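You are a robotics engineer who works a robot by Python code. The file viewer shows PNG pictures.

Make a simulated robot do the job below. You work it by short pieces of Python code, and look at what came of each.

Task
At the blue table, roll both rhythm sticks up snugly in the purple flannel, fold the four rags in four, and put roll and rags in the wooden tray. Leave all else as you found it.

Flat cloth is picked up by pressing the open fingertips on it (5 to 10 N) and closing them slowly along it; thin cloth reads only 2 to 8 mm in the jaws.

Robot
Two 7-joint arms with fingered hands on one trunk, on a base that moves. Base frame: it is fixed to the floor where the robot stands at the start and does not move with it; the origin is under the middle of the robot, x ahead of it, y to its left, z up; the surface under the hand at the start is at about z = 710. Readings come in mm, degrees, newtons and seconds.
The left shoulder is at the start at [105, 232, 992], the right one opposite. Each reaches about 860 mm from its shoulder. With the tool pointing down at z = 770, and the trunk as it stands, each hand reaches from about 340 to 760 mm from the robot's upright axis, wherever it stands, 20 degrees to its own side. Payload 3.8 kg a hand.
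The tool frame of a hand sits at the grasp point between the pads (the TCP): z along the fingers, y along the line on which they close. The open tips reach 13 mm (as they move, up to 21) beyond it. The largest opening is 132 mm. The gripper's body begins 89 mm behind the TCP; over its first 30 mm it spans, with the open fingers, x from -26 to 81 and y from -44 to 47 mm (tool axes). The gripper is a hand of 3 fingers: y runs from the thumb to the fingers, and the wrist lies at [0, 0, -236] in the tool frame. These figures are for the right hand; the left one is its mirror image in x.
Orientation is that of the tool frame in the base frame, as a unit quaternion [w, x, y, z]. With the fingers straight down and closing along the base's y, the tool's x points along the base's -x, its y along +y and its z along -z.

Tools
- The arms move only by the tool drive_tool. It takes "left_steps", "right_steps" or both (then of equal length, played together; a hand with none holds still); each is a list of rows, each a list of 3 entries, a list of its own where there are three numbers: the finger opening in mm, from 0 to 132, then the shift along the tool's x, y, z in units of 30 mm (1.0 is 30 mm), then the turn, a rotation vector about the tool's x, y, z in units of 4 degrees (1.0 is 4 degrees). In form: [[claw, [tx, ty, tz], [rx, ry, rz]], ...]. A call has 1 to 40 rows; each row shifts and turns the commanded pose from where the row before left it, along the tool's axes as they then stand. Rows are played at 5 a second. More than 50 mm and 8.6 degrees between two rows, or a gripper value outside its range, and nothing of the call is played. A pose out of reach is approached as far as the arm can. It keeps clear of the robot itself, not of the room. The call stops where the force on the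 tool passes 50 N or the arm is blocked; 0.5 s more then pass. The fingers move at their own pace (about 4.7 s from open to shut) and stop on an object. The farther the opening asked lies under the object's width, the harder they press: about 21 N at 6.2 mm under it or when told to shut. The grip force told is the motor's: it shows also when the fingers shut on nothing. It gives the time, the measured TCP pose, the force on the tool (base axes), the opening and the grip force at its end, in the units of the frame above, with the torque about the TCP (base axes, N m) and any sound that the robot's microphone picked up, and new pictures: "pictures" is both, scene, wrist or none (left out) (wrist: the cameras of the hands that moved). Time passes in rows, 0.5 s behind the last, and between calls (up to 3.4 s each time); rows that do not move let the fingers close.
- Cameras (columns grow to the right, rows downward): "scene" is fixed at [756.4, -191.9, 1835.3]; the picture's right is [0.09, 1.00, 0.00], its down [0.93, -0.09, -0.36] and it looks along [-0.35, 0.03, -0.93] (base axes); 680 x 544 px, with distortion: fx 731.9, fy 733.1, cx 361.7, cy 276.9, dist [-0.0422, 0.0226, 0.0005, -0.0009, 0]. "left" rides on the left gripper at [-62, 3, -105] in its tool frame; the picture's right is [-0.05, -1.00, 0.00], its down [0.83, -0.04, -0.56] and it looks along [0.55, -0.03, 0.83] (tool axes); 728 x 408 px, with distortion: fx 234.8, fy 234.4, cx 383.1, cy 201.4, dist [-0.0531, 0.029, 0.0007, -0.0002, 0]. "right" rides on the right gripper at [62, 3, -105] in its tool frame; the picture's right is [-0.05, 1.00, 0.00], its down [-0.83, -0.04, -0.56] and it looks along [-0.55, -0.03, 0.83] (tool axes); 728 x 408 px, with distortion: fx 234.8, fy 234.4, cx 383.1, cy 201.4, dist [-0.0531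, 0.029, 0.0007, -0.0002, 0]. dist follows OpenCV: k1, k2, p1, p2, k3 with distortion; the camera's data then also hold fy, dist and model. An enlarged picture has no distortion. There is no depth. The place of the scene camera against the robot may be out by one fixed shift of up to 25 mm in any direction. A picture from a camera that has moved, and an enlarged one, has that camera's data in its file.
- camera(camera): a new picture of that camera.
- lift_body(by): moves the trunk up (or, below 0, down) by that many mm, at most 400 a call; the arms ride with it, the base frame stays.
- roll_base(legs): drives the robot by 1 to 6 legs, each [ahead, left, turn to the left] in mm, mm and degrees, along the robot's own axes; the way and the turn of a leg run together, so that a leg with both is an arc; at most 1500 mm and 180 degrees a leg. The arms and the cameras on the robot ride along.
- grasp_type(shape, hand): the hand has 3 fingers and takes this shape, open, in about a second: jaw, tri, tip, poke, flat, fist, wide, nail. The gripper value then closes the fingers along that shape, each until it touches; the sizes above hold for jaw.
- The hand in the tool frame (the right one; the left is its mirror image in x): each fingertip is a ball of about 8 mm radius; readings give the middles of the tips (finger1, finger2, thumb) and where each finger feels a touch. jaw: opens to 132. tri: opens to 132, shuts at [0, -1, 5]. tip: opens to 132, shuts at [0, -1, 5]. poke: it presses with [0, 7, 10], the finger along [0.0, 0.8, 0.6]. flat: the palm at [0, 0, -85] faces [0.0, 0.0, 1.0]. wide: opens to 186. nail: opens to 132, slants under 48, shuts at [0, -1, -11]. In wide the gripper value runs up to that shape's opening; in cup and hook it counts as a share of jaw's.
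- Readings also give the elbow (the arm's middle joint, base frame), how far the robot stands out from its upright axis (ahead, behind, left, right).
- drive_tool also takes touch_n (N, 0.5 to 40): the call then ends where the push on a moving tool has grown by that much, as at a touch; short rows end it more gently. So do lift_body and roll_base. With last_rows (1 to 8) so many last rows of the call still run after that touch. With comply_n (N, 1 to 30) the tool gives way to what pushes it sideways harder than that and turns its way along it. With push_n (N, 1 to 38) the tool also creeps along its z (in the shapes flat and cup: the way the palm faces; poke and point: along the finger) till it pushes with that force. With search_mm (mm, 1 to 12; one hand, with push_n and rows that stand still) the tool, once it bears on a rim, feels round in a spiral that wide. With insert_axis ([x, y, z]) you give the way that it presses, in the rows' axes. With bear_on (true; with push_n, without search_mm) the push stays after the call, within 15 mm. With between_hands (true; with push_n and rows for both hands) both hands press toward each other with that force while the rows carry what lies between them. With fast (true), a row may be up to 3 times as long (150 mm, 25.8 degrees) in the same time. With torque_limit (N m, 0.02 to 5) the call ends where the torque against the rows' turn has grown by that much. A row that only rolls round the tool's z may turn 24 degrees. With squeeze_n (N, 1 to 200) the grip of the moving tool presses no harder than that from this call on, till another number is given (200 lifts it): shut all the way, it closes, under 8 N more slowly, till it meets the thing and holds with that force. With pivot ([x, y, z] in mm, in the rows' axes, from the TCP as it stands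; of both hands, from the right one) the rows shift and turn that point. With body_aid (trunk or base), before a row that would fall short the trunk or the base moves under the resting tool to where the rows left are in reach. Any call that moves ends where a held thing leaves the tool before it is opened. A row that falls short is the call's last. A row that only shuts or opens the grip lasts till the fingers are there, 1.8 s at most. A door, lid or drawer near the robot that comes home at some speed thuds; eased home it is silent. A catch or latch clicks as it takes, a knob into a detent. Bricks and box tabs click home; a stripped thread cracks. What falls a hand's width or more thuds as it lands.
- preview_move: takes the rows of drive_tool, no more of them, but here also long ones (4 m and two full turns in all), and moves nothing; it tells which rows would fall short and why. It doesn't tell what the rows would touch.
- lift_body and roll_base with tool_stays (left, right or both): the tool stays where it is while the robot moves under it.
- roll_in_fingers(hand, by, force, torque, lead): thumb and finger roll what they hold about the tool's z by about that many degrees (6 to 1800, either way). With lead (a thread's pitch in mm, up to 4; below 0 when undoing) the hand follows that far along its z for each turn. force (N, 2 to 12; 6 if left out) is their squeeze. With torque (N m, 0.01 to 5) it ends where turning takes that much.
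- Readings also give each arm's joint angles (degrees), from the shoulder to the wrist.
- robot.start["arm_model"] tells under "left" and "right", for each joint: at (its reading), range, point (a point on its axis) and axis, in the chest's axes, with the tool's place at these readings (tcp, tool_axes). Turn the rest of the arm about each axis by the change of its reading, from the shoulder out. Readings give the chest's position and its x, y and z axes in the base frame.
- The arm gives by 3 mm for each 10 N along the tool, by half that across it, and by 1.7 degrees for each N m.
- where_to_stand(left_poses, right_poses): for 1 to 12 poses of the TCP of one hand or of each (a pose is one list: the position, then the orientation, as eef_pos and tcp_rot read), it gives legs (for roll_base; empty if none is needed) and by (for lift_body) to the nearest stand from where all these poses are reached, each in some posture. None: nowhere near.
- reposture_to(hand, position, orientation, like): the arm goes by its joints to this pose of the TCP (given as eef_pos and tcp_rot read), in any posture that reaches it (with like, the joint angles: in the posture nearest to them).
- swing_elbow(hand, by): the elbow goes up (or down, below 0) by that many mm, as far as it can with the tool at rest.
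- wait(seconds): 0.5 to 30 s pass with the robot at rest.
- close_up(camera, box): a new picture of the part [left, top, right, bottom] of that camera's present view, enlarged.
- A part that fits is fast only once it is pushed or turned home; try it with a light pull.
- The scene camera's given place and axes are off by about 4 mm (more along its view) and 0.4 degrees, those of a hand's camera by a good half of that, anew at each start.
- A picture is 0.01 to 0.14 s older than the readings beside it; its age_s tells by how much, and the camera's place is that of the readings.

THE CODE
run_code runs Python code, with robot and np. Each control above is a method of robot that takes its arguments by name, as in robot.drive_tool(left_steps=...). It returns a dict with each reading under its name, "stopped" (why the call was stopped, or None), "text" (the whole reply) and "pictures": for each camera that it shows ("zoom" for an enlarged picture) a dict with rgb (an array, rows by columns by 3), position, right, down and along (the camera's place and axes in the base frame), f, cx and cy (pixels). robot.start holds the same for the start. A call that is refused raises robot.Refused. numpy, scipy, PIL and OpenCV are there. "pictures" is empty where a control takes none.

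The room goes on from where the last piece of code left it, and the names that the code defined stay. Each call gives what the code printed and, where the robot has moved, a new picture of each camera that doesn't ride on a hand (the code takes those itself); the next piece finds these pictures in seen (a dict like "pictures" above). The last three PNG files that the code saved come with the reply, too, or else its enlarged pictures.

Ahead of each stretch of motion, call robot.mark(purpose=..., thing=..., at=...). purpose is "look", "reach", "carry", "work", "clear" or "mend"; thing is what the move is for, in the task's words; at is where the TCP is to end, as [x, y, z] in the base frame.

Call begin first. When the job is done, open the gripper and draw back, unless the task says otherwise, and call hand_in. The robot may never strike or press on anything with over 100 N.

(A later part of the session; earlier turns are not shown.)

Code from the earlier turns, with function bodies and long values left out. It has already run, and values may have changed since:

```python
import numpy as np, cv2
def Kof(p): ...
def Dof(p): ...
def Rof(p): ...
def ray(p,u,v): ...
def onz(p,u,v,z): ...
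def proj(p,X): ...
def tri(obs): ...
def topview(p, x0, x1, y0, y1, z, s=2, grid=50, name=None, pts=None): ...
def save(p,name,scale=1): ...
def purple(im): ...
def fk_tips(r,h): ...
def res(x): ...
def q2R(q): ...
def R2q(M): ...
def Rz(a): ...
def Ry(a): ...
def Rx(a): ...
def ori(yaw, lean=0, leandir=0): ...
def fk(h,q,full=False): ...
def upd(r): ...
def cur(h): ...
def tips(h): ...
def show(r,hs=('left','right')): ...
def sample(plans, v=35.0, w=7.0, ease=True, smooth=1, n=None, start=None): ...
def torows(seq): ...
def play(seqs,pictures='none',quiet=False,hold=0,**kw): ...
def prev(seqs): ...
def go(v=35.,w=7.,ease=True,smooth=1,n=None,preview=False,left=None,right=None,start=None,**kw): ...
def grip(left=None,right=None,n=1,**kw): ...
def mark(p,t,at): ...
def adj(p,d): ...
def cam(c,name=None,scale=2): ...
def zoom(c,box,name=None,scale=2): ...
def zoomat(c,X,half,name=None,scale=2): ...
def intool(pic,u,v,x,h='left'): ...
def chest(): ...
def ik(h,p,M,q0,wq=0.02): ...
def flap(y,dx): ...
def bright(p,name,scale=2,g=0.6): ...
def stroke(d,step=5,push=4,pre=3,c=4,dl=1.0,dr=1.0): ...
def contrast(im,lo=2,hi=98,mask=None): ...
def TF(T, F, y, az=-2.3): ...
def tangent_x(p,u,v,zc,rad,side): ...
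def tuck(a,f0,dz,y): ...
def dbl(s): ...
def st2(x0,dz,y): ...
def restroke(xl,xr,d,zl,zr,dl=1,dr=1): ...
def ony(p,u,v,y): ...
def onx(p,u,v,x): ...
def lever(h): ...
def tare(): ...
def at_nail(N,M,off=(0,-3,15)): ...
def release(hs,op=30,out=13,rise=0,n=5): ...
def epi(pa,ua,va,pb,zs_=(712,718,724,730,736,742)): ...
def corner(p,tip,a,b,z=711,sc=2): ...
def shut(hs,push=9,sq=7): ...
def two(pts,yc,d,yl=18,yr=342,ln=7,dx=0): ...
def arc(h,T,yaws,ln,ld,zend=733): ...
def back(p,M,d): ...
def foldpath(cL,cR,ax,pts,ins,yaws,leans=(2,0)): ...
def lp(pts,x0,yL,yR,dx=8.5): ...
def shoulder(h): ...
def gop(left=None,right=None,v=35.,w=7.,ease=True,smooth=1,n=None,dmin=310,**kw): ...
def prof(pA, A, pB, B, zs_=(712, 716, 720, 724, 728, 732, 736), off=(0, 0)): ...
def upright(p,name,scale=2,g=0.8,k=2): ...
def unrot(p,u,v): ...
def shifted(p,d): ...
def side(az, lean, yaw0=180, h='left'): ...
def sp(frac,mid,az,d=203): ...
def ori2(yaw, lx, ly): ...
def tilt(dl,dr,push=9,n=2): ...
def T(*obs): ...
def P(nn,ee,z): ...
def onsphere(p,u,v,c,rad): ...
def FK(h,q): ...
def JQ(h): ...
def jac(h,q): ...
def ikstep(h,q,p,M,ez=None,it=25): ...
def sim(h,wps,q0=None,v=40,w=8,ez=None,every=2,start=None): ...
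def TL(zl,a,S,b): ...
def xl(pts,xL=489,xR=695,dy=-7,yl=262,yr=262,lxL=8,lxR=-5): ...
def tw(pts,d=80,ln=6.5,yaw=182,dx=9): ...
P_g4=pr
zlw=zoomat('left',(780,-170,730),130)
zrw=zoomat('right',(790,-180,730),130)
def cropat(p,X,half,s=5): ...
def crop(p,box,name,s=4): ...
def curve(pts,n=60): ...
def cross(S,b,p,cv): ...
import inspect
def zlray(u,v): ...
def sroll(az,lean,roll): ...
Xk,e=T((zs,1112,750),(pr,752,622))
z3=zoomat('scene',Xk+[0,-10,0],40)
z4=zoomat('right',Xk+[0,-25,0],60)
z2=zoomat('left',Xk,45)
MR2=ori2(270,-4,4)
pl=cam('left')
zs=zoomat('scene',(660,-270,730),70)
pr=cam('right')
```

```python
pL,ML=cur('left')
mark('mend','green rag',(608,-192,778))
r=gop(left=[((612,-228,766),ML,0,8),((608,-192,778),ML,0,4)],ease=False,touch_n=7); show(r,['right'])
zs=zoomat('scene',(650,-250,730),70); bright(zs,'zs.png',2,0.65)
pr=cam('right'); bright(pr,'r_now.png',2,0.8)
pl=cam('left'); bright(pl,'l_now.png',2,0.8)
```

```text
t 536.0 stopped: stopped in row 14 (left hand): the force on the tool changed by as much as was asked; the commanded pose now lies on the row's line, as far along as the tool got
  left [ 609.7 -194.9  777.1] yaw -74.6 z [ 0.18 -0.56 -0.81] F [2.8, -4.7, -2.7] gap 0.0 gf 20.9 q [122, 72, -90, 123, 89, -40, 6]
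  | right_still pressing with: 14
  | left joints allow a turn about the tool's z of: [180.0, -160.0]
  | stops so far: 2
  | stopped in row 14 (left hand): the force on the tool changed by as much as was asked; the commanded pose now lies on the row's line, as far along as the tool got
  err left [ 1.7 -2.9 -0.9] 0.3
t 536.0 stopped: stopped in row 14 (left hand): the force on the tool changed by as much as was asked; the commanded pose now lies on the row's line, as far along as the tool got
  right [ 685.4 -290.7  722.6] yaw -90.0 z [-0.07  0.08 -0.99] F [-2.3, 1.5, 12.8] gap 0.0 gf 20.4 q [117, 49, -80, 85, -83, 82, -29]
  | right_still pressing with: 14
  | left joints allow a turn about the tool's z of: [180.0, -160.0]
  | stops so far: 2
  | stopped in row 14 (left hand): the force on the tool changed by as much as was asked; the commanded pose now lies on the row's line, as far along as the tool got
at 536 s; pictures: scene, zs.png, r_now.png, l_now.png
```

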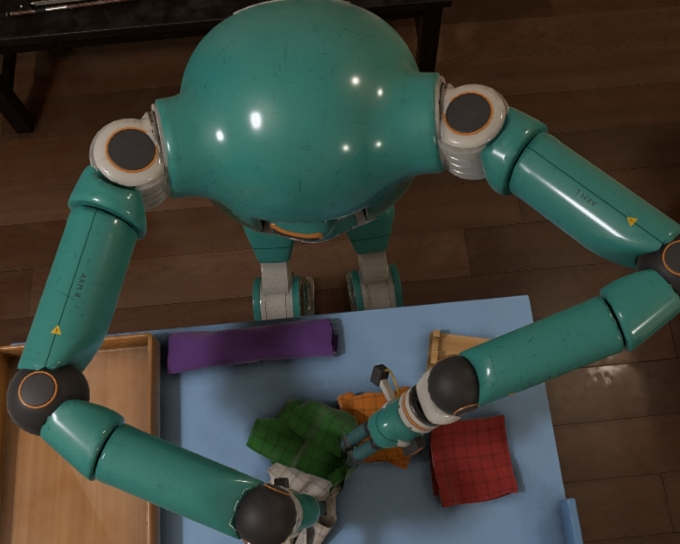

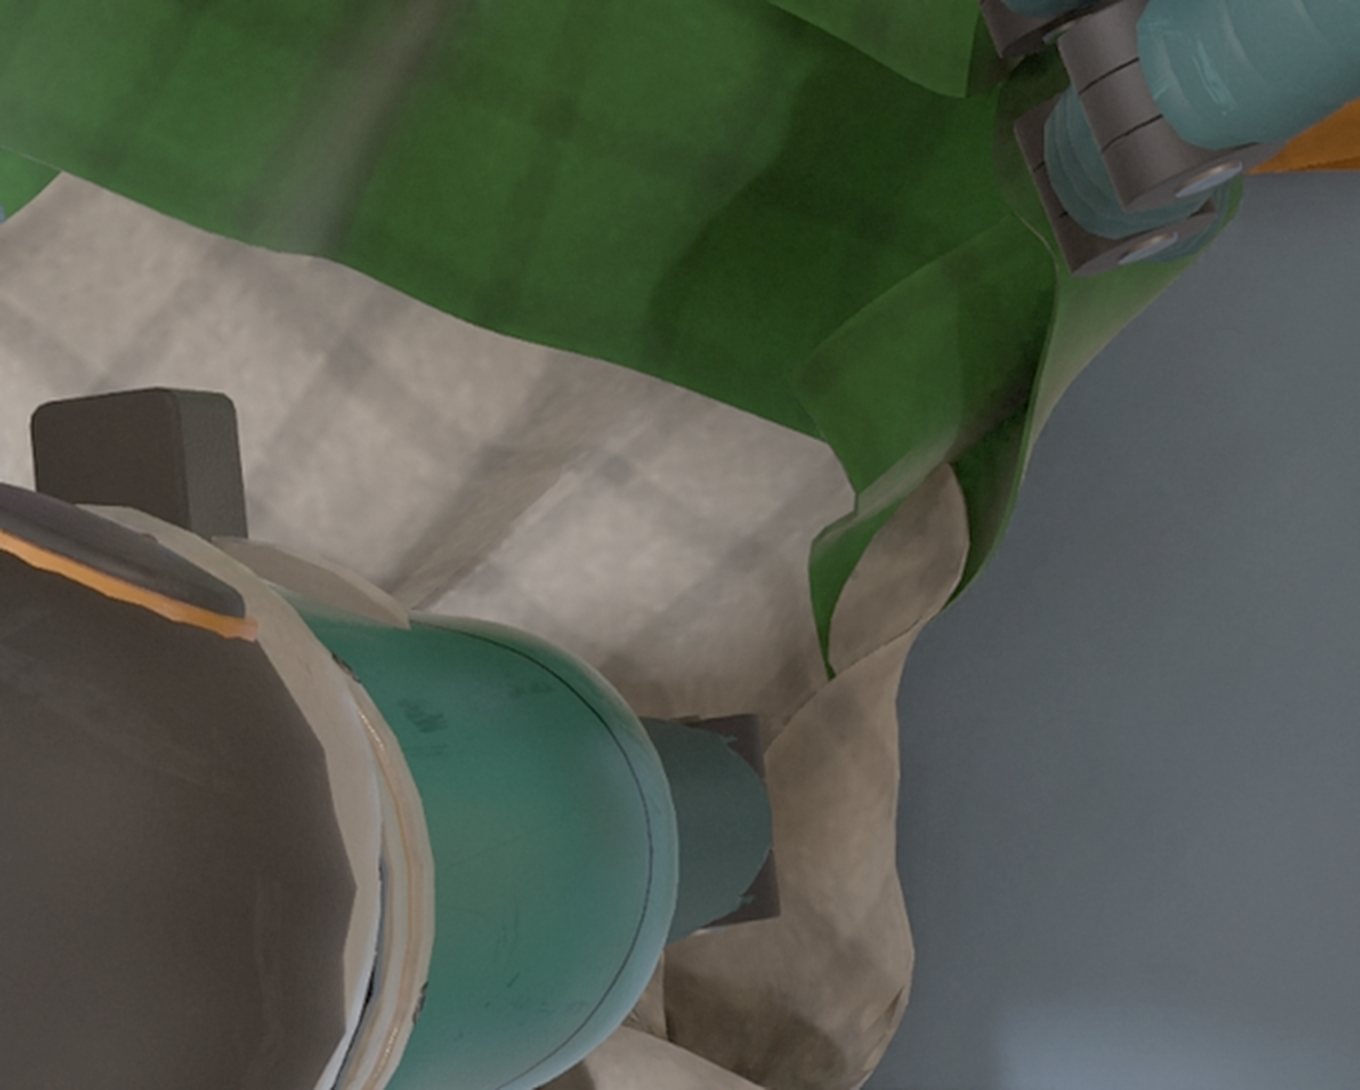

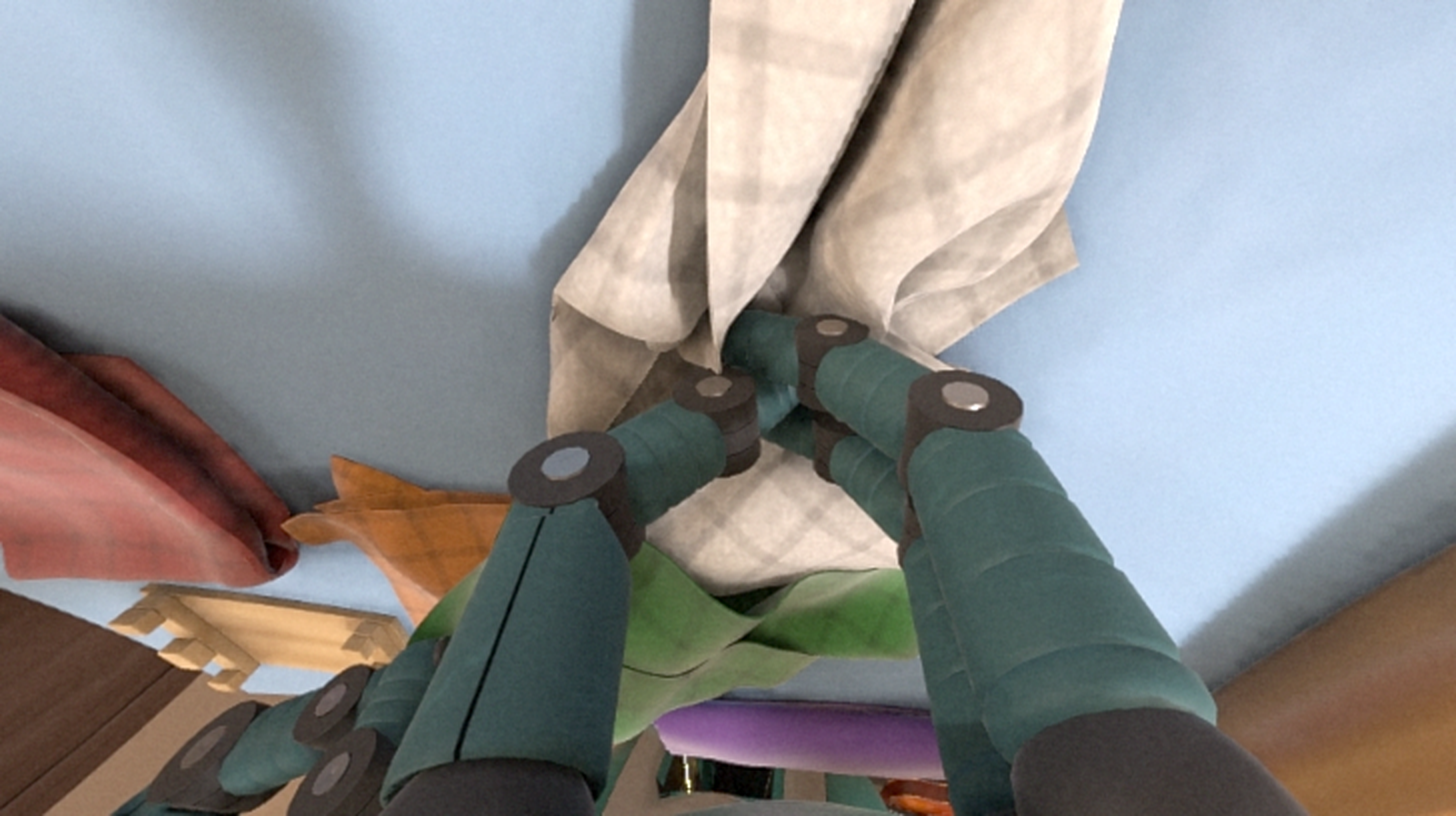

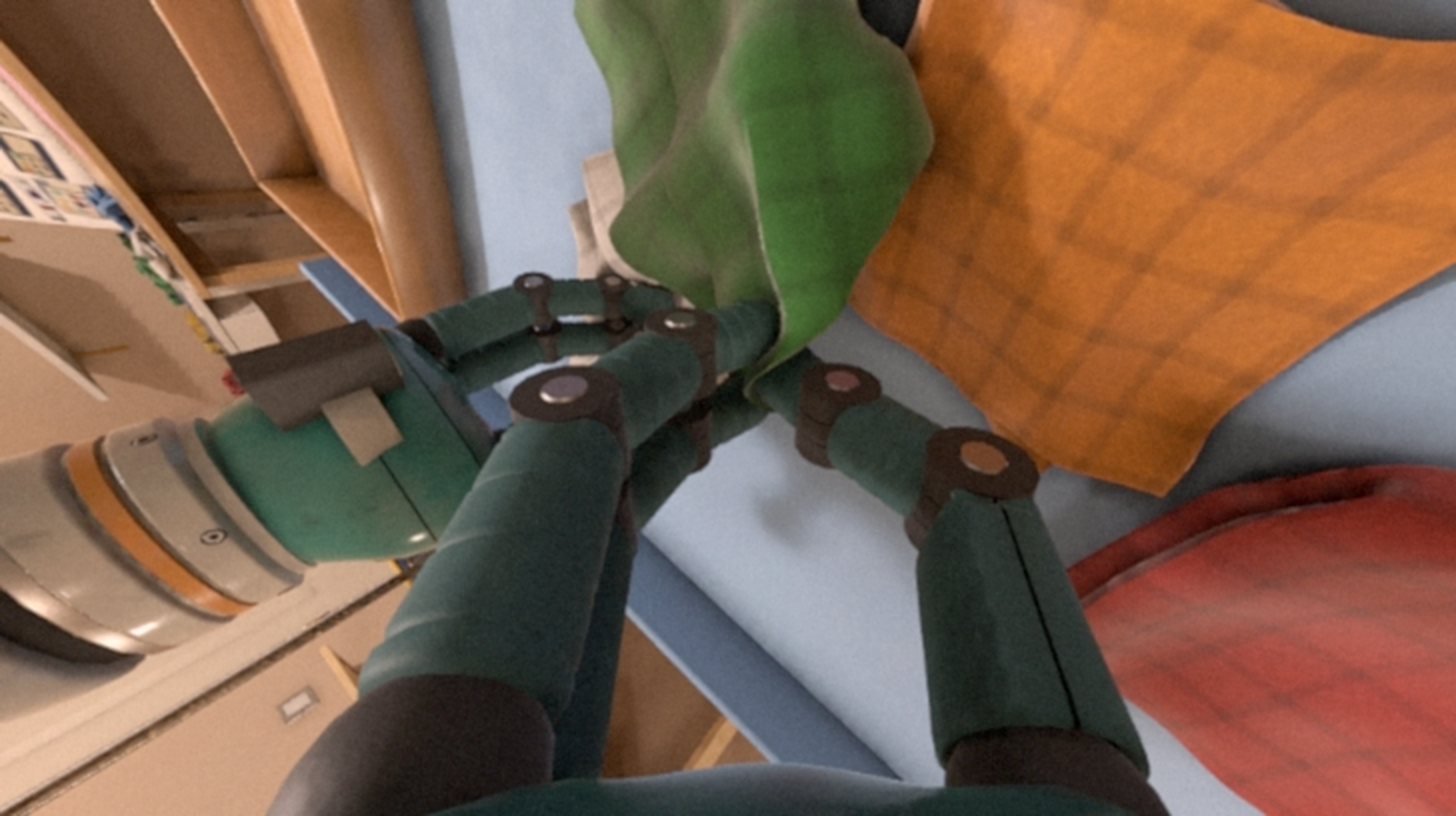

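```python
Xk=onz(zs,900/2,560/2,738); print(Xk)
z3=zoomat('scene',Xk,28); bright(z3,'zs.png',2,0.55)
```

```text
[ 653.57110348 -227.75272224  738.        ]
at 536 s; pictures: zs.png
```

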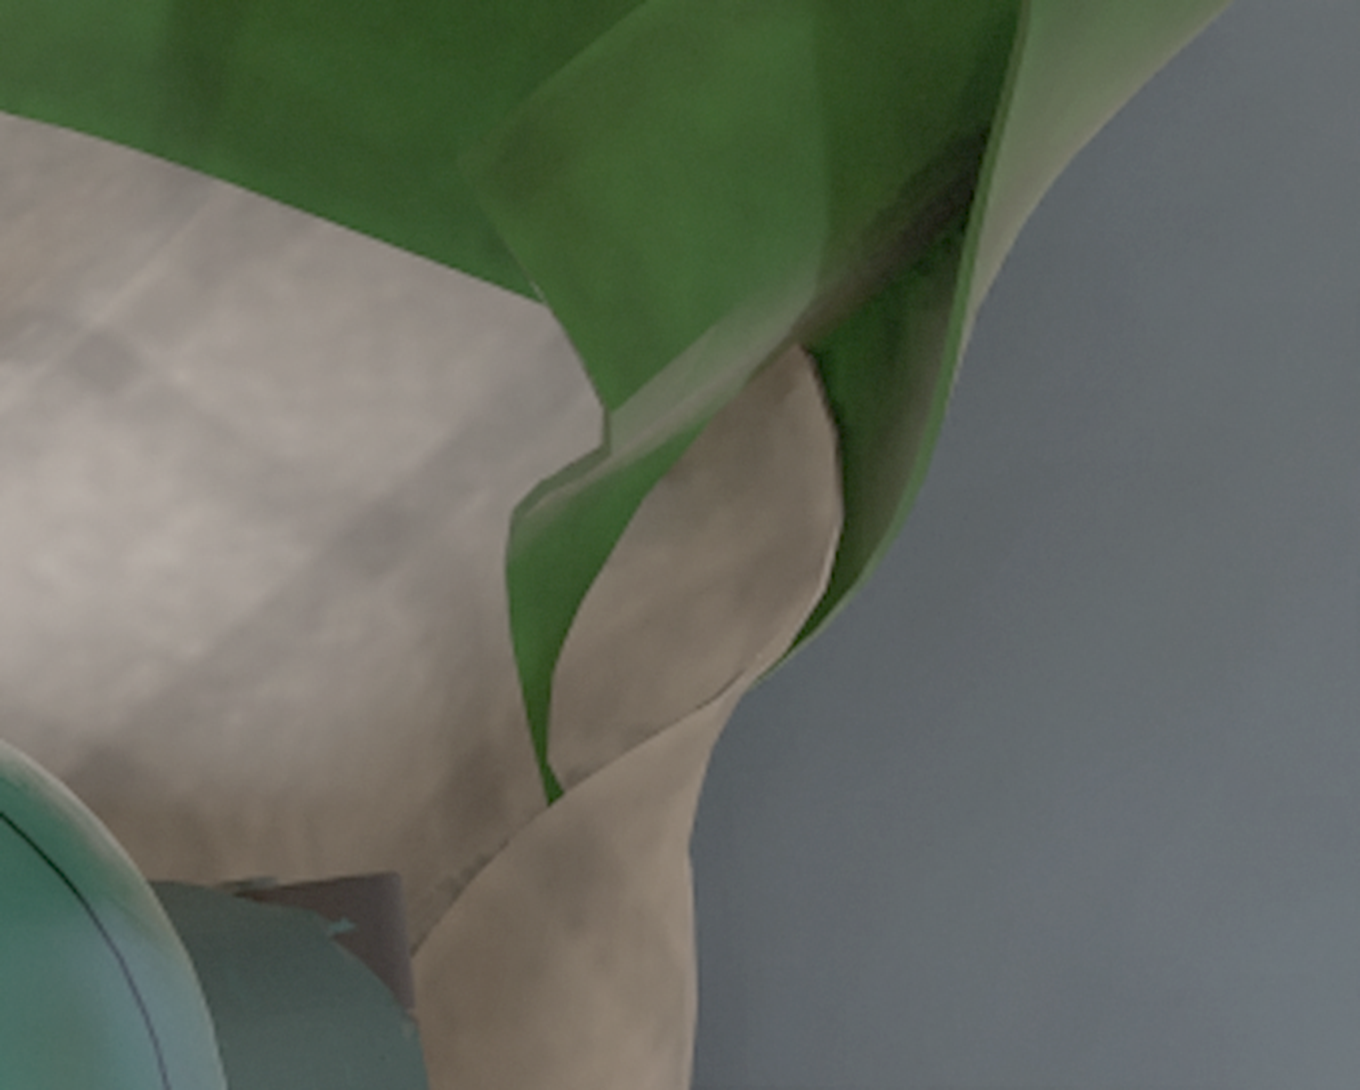

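```python
r=grip(right=0,n=4,push_n=32,bear_on=True)
pL,ML=cur('left'); u=pL-np.array([678,-288,714.]); print(np.linalg.norm(u)); u/=np.linalg.norm(u); print(u)
mark('mend','green rag',pL+28*u)
rows=[[0,(ML.T@u*3.5/30).tolist(),[0,0,0]]]*8
r=upd(robot.drive_tool(left_steps=rows,touch_n=13)); show(r)
zs=zoomat('scene',(640,-220,740),60); bright(zs,'zs.png',2,0.55)
pl=cam('left'); bright(pl,'l_now.png',2,0.8)
```

```text
t 537.0 stopped: None
  right [ 685.1 -290.5  722.1] yaw -89.9 z [-0.06  0.08 -0.99] F [-4.9, -2.0, 31.9] gap 0.0 gf 21.3 q [117, 49, -80, 85, -83, 81, -29]
  | left_mean force: [3.1, -5.16, -3.05]
  | right_mean force: [-4.21, -0.72, 26.48]
  | right_still pressing with: 32
  | right joints allow a turn about the tool's z of: [200.0, -140.0]
  | stops so far: 2
132.02825455181934
[-0.52640248  0.70060761  0.48171507]
t 539.0 stopped: None
  left [ 594.9 -176.5  789.8] yaw -74.4 z [ 0.18 -0.56 -0.81] F [6.9, -7.8, -6.1] gap 0.0 gf 21.0 q [123, 77, -89, 127, 90, -41, 5]
  right [ 684.9 -289.2  722. ] yaw -89.8 z [-0.06  0.08 -0.99] F [-5.5, 0.2, 31.6] gap 0.0 gf 20.7 q [117, 49, -80, 85, -83, 81, -29]
  | right_still pressing with: 32
  | left joints allow a turn about the tool's z of: [170.0, -160.0]
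  | stops so far: 2
at 539 s; pictures: scene, zs.png, l_now.png
```

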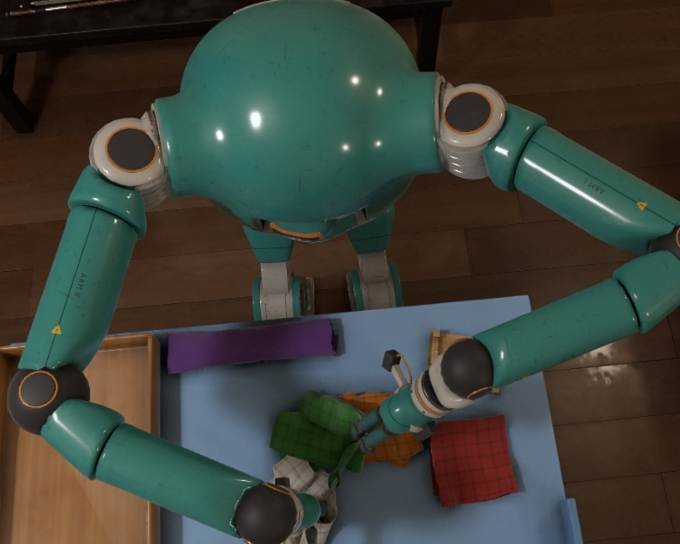

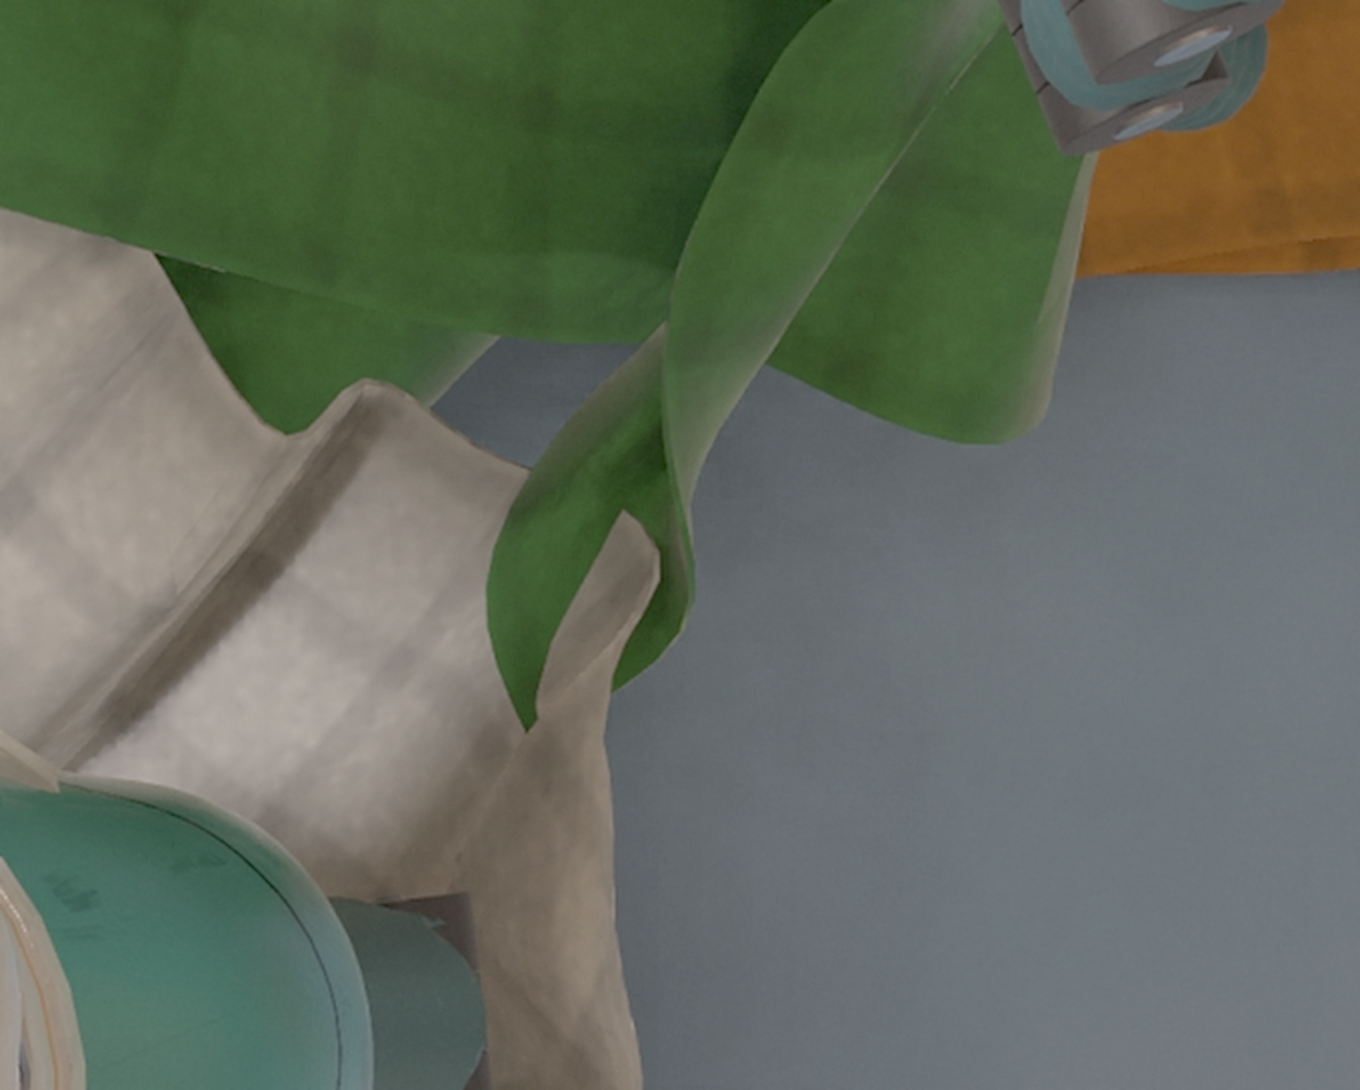

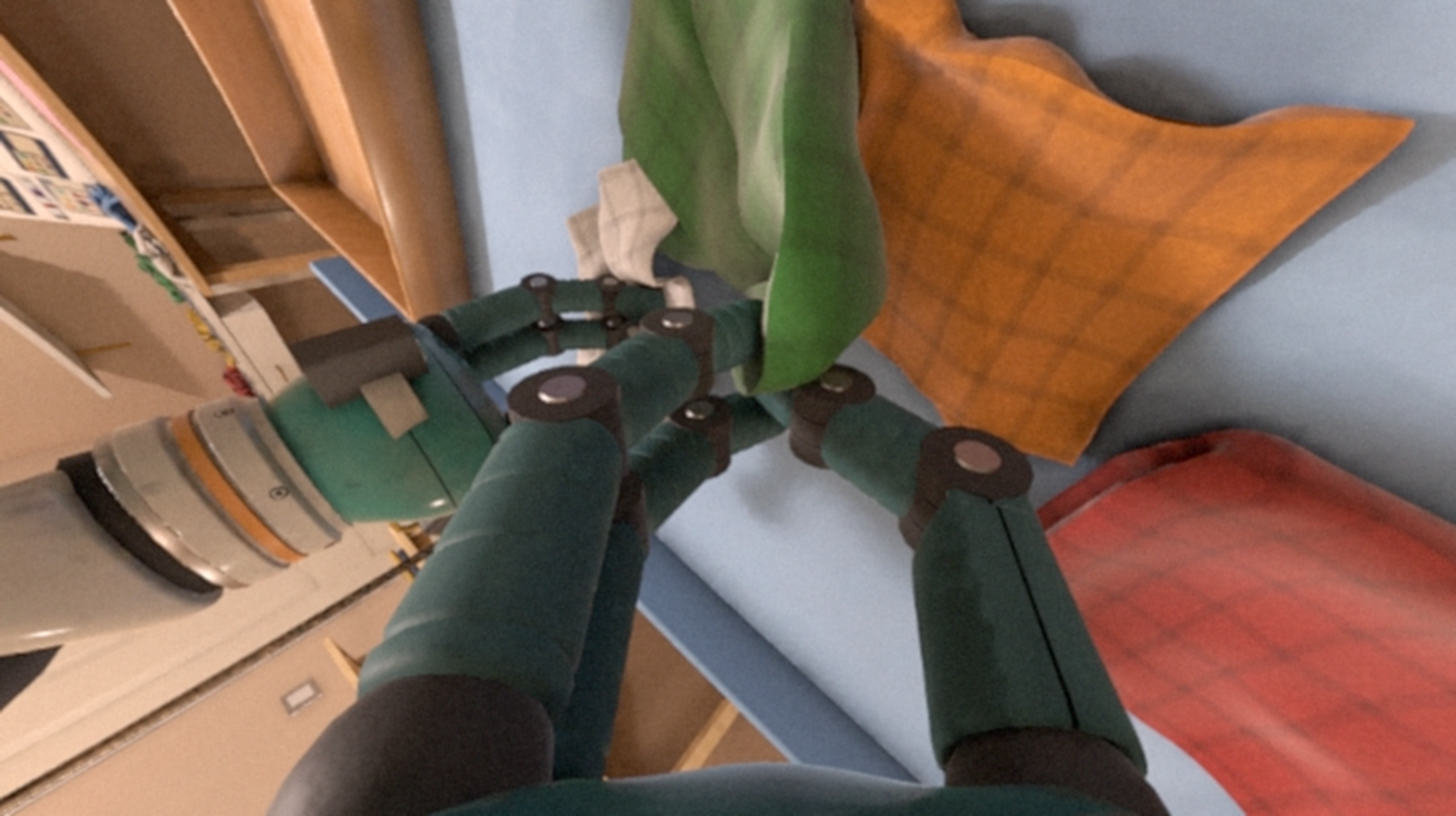

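```python
names=[k for k,v in globals().items() if isinstance(v,dict) and 'rgb' in v]
Xg=np.array([790,-110,725.])
for k in names:
    p=globals()[k]; uv=proj(p,Xg)[0]; Hh,Ww=p['rgb'].shape[:2]; d=np.linalg.norm(Xg-p['position'])
    if np.isfinite(uv).all() and 0<uv[0]<Ww and 0<uv[1]<Hh and p['f']/d>0.7: print(k,uv.round(),'px/mm %.2f'%(p['f']/d),np.round(p['position']))
```

```text
WR [293. 346.] px/mm 0.73 [ 664. -380.  850.]
zr [137. 340.] px/mm 0.94 [ 699. -422. 1169.]
L0 [487.  36.] px/mm 0.97 [736. -46. 953.]
pl [414. 316.] px/mm 0.75 [ 518. -139.  875.]
z1 [550. 127.] px/mm 1.01 [ 416. -258. 1054.]
P_h4 [128. 258.] px/mm 0.70 [ 514. -270.  827.]
zr_c [ 50. 100.] px/mm 4.19 [ 717. -256.  818.]
P_g3 [391. 205.] px/mm 0.75 [650.  89. 920.]
P_g4 [359.  49.] px/mm 0.99 [ 654. -133.  919.]
zlw [451.  74.] px/mm 2.77 [633.  63. 966.]
zrw [445. 337.] px/mm 2.34 [ 673. -290.  953.]
at 539 s; pictures: none, as the robot has not moved
```

```python
bright(zrw,'a.png',2,0.8); bright(zlw,'b.png',2,0.7)
u_,v_=proj(P_g4,Xg)[0]; crop(P_g4,[int(u_-90),0,int(u_+90),int(v_+70)],'c.png',7)
```

```text
at 539 s; pictures: a.png, b.png, c.png
```

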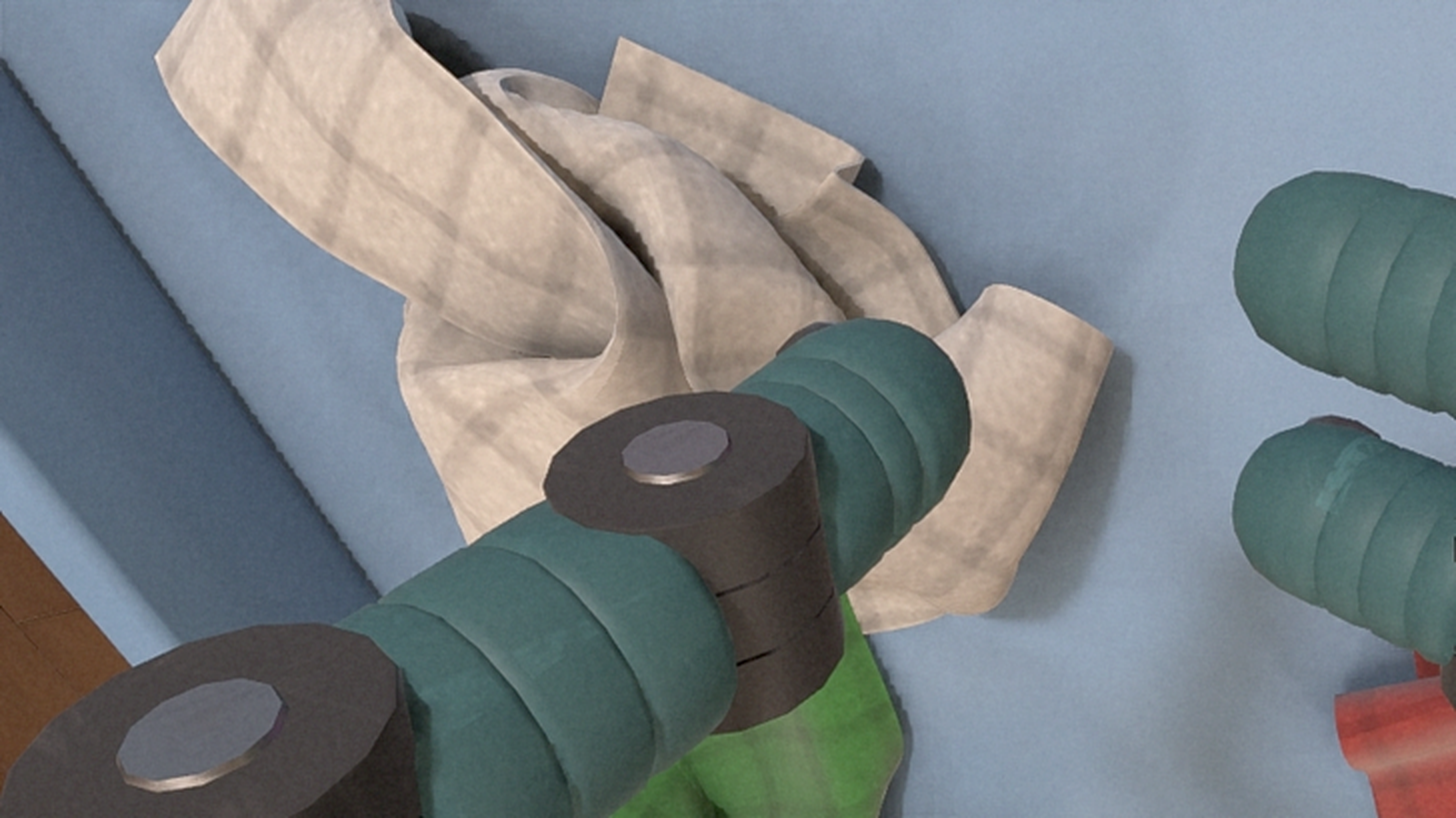

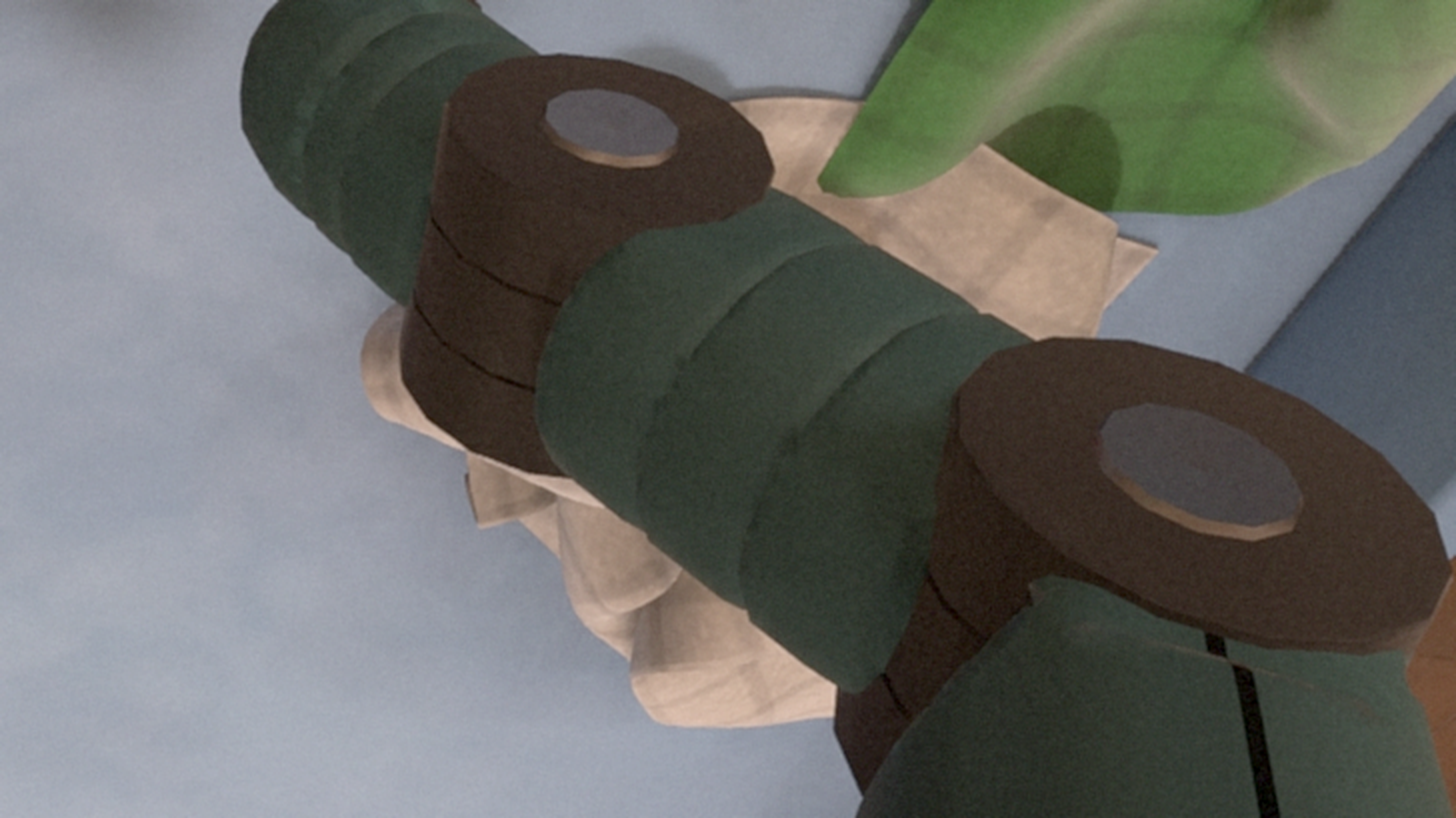

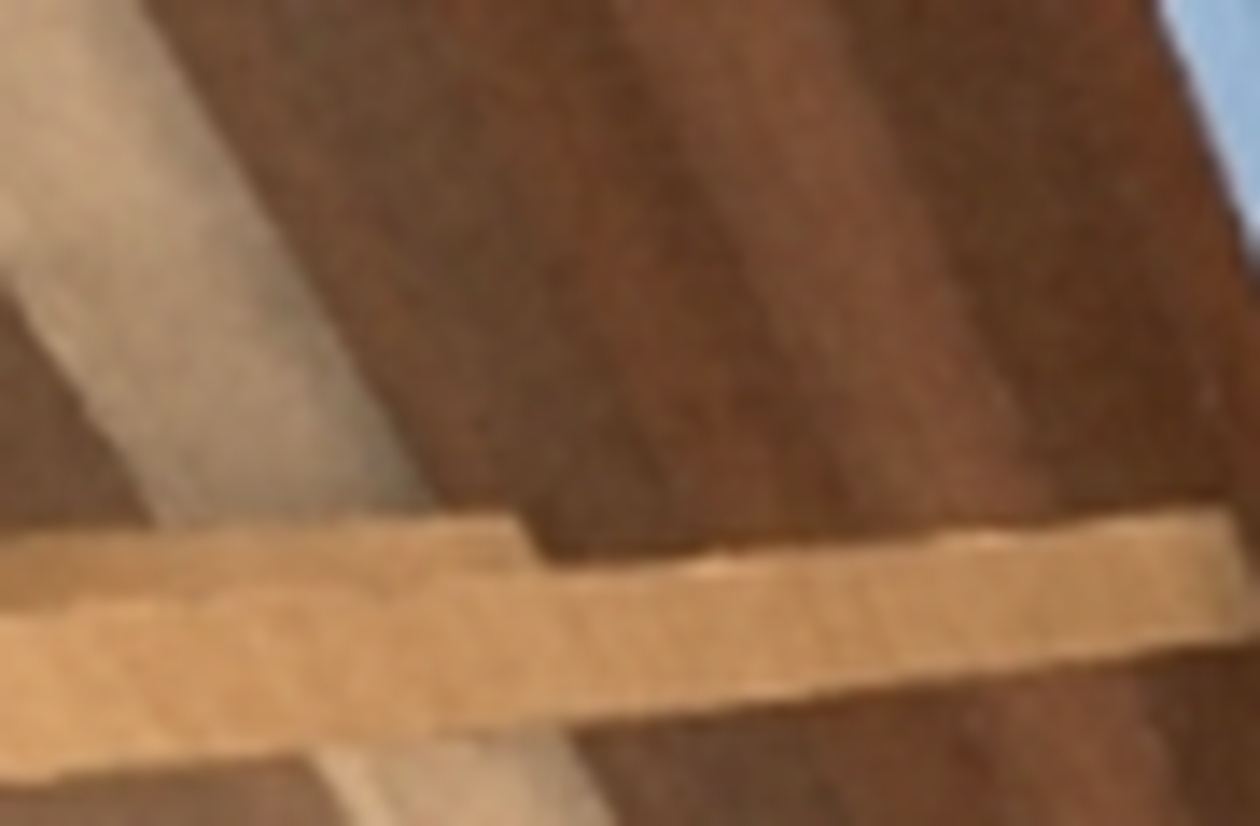

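```python
pL,ML=cur('left'); pR,MR=cur('right')
mark('mend','white rag',(715,-345,875))
L=[((622,-218,782),ML,0,14),((630,-228,800),ML,0,14),((655,-240,880),sroll(292,48,-80),0,22)]
R_=[(pR+[0,0,2],MR,0,14),((688,-296,765),MR,0,14),((715,-345,885),ori2(245,5,0),0,22)]
r=gop(left=L,right=R_)
pl=cam('left'); bright(pl,'l_now.png',2,0.8)
zs=zoomat('scene',(630,-280,780),140); bright(zs,'zs.png',2,0.65)
pr=cam('right'); bright(pr,'r_now.png',2,0.8)
```

```text
t 542.4 stopped: None
  left [ 653.8 -237.7  881.9] yaw -82.7 z [ 0.27 -0.69 -0.67] F [0.2, -0.5, -0.6] gap 0.0 gf 21.1 q [126, 71, -81, 117, 95, -38, -1]
  right [ 716.  -346.   868.6] yaw -115.2 z [ 0.08 -0.01 -1.  ] F [-0.2, -0.8, 0.0] gap 0.0 gf 2.9 q [131, 57, -78, 86, -81, 94, -7]
  | left joints allow a turn about the tool's z of: [170.0, -220.0]
  | right joints allow a turn about the tool's z of: [180.0, -160.0]
  | stops so far: 2
  err left [-1.2  2.3  1.9] 0.3
  err right [  1.   -1.  -16.4] 0.8
at 543 s; pictures: scene, l_now.png, zs.png, r_now.png
```

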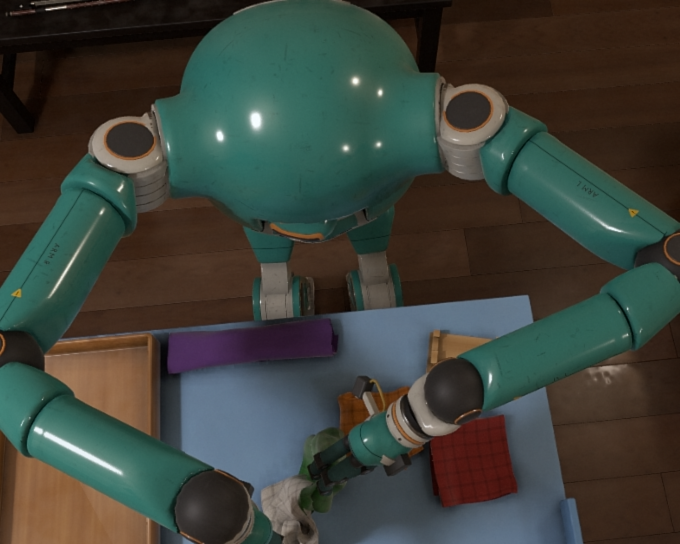

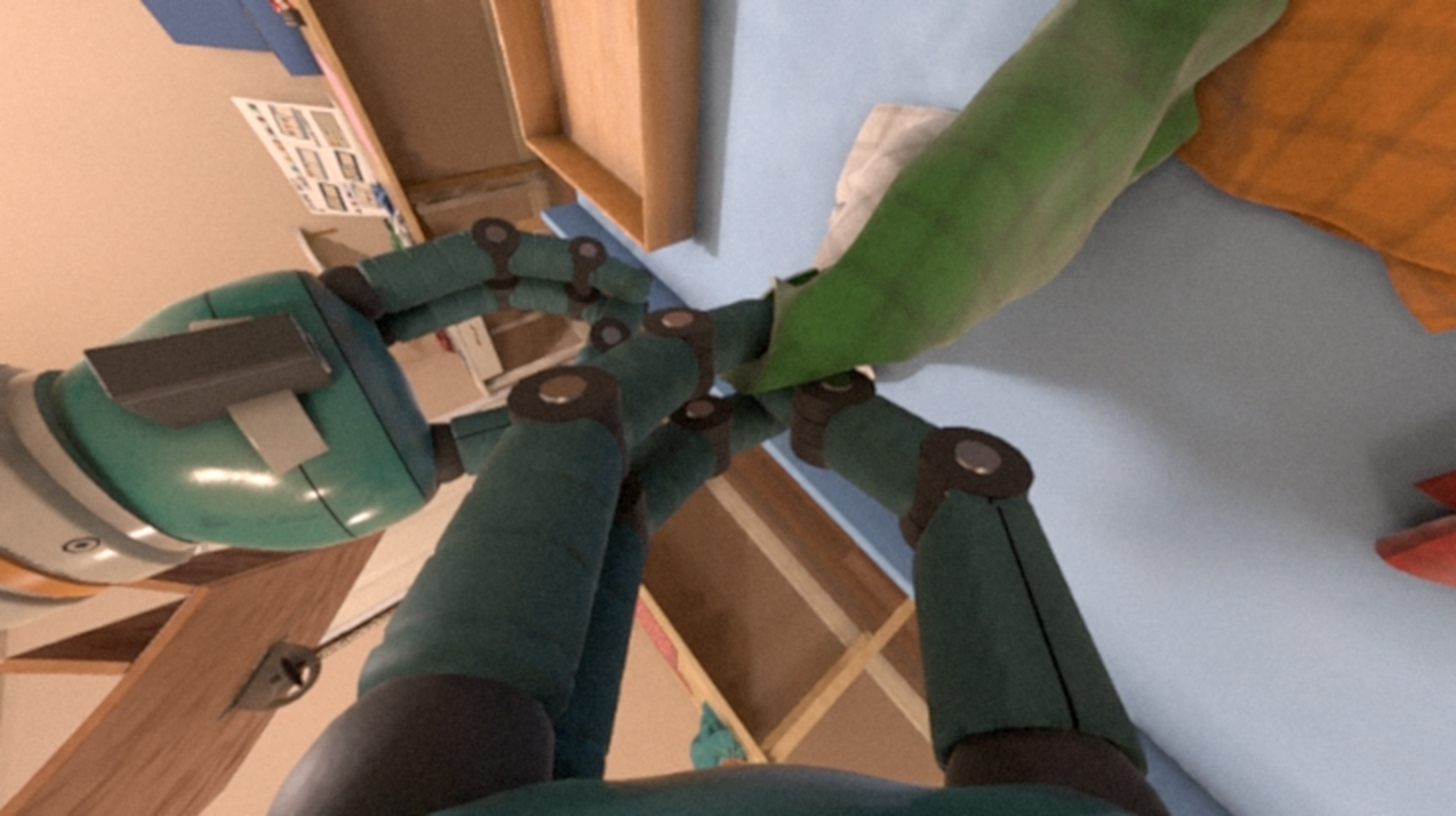

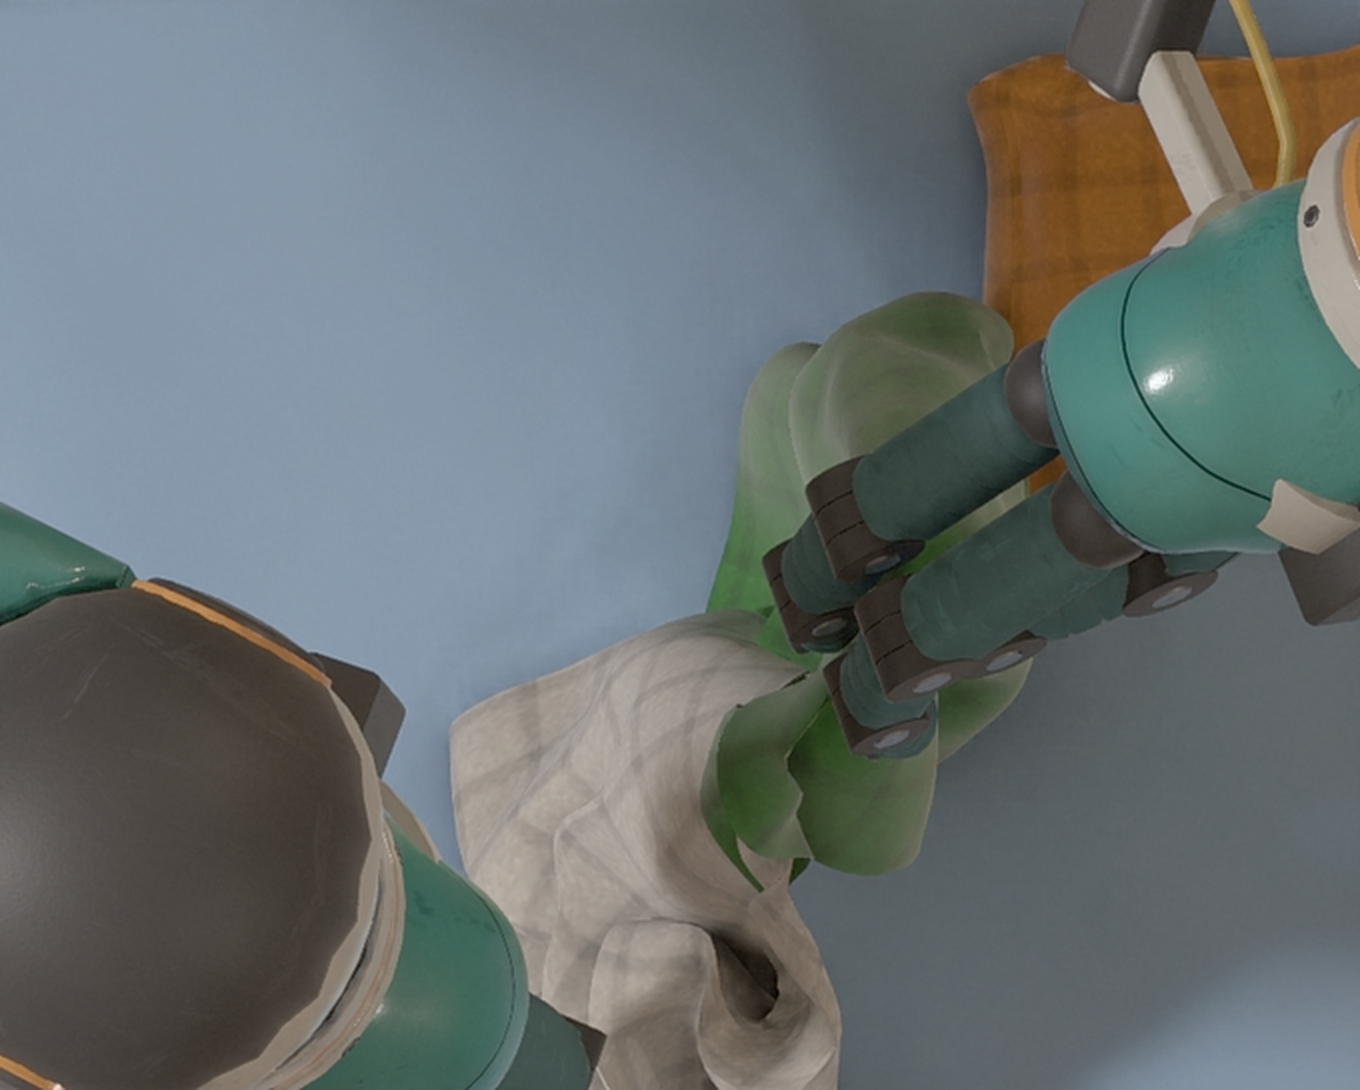

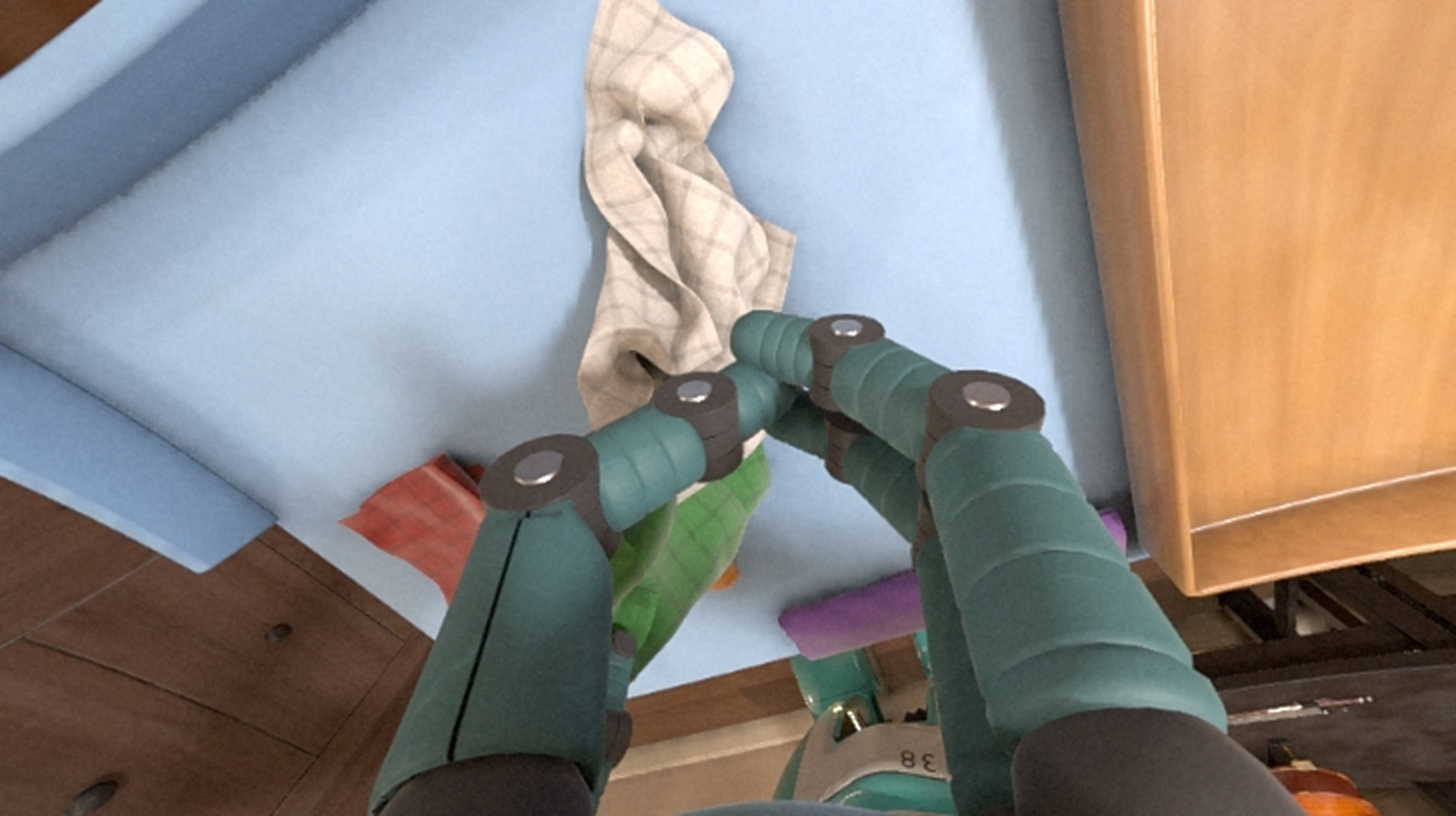

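```python
L=[((655,-270,980),sroll(292,64,-80),0,28),((645,-315,1100),sroll(292,82,-80),0,28)]
R_=[((700,-420,885),side(75,35,215,'right'),22,28),((625,-490,905),side(75,76,180,'right'),22,28)]
sim('left',L); sim('right',R_)
go(left=L,right=R_,preview=True)
```

```text
0 [126  71 -81 117  95 -38  -1] elbow [ 478.  203. 1058.] margin 26 j 4
2 [127  72 -79 118  95 -34   1] elbow [ 475.  207. 1062.] margin 26 j 4
4 [128  72 -76 118  93 -29   4] elbow [ 472.  208. 1068.] margin 25 j 4
6 [130  72 -74 118  89 -25  11] elbow [ 473.  204. 1075.] margin 25 j 4
8 [131  70 -72 118  81 -21  20] elbow [ 477.  196. 1081.] margin 26 j 4
10 [131  68 -68 117  72 -20  29] elbow [ 483.  187. 1081.] margin 27 j 4
0 [131  57 -78  86 -81  93  -7] elbow [ 517. -580. 1070.] margin 21 j 6
2 [129  63 -76  87 -76  90  -1] elbow [ 503. -611. 1063.] margin 25 j 6
4 [124  71 -73  90 -70  84   5] elbow [ 479. -650. 1054.] margin 31 j 6
6 [119  79 -70  94 -64  76  11] elbow [ 449. -687. 1046.] margin 39 j 6
8 [114  87 -68  98 -56  67  16] elbow [ 411. -719. 1042.] margin 46 j 4
10 [105  95 -65  99 -40  61  10] elbow [ 370. -744. 1039.] margin 44 j 4
12 [ 96 103 -65 102 -19  56   1] elbow [ 329. -759. 1044.] margin 42 j 4
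14 [ 88 109 -68 104   3  55 -12] elbow [ 297. -766. 1056.] margin 37 j 2
15 [ 87 111 -70 105   9  55 -15] elbow [ 289. -766. 1060.] margin 35 j 2
preview: every row is in reach
left fingertips at the last pose, as now bent (base frame): [[636.0, -327.0, 1101.0], [658.0, -315.0, 1100.0], [647.0, -318.0, 1095.0]]
right fingertips at the last pose, as now bent (base frame): [[627.0, -493.0, 893.0], [624.0, -483.0, 916.0], [628.0, -492.0, 905.0]]
at 543 s; pictures: scene
```

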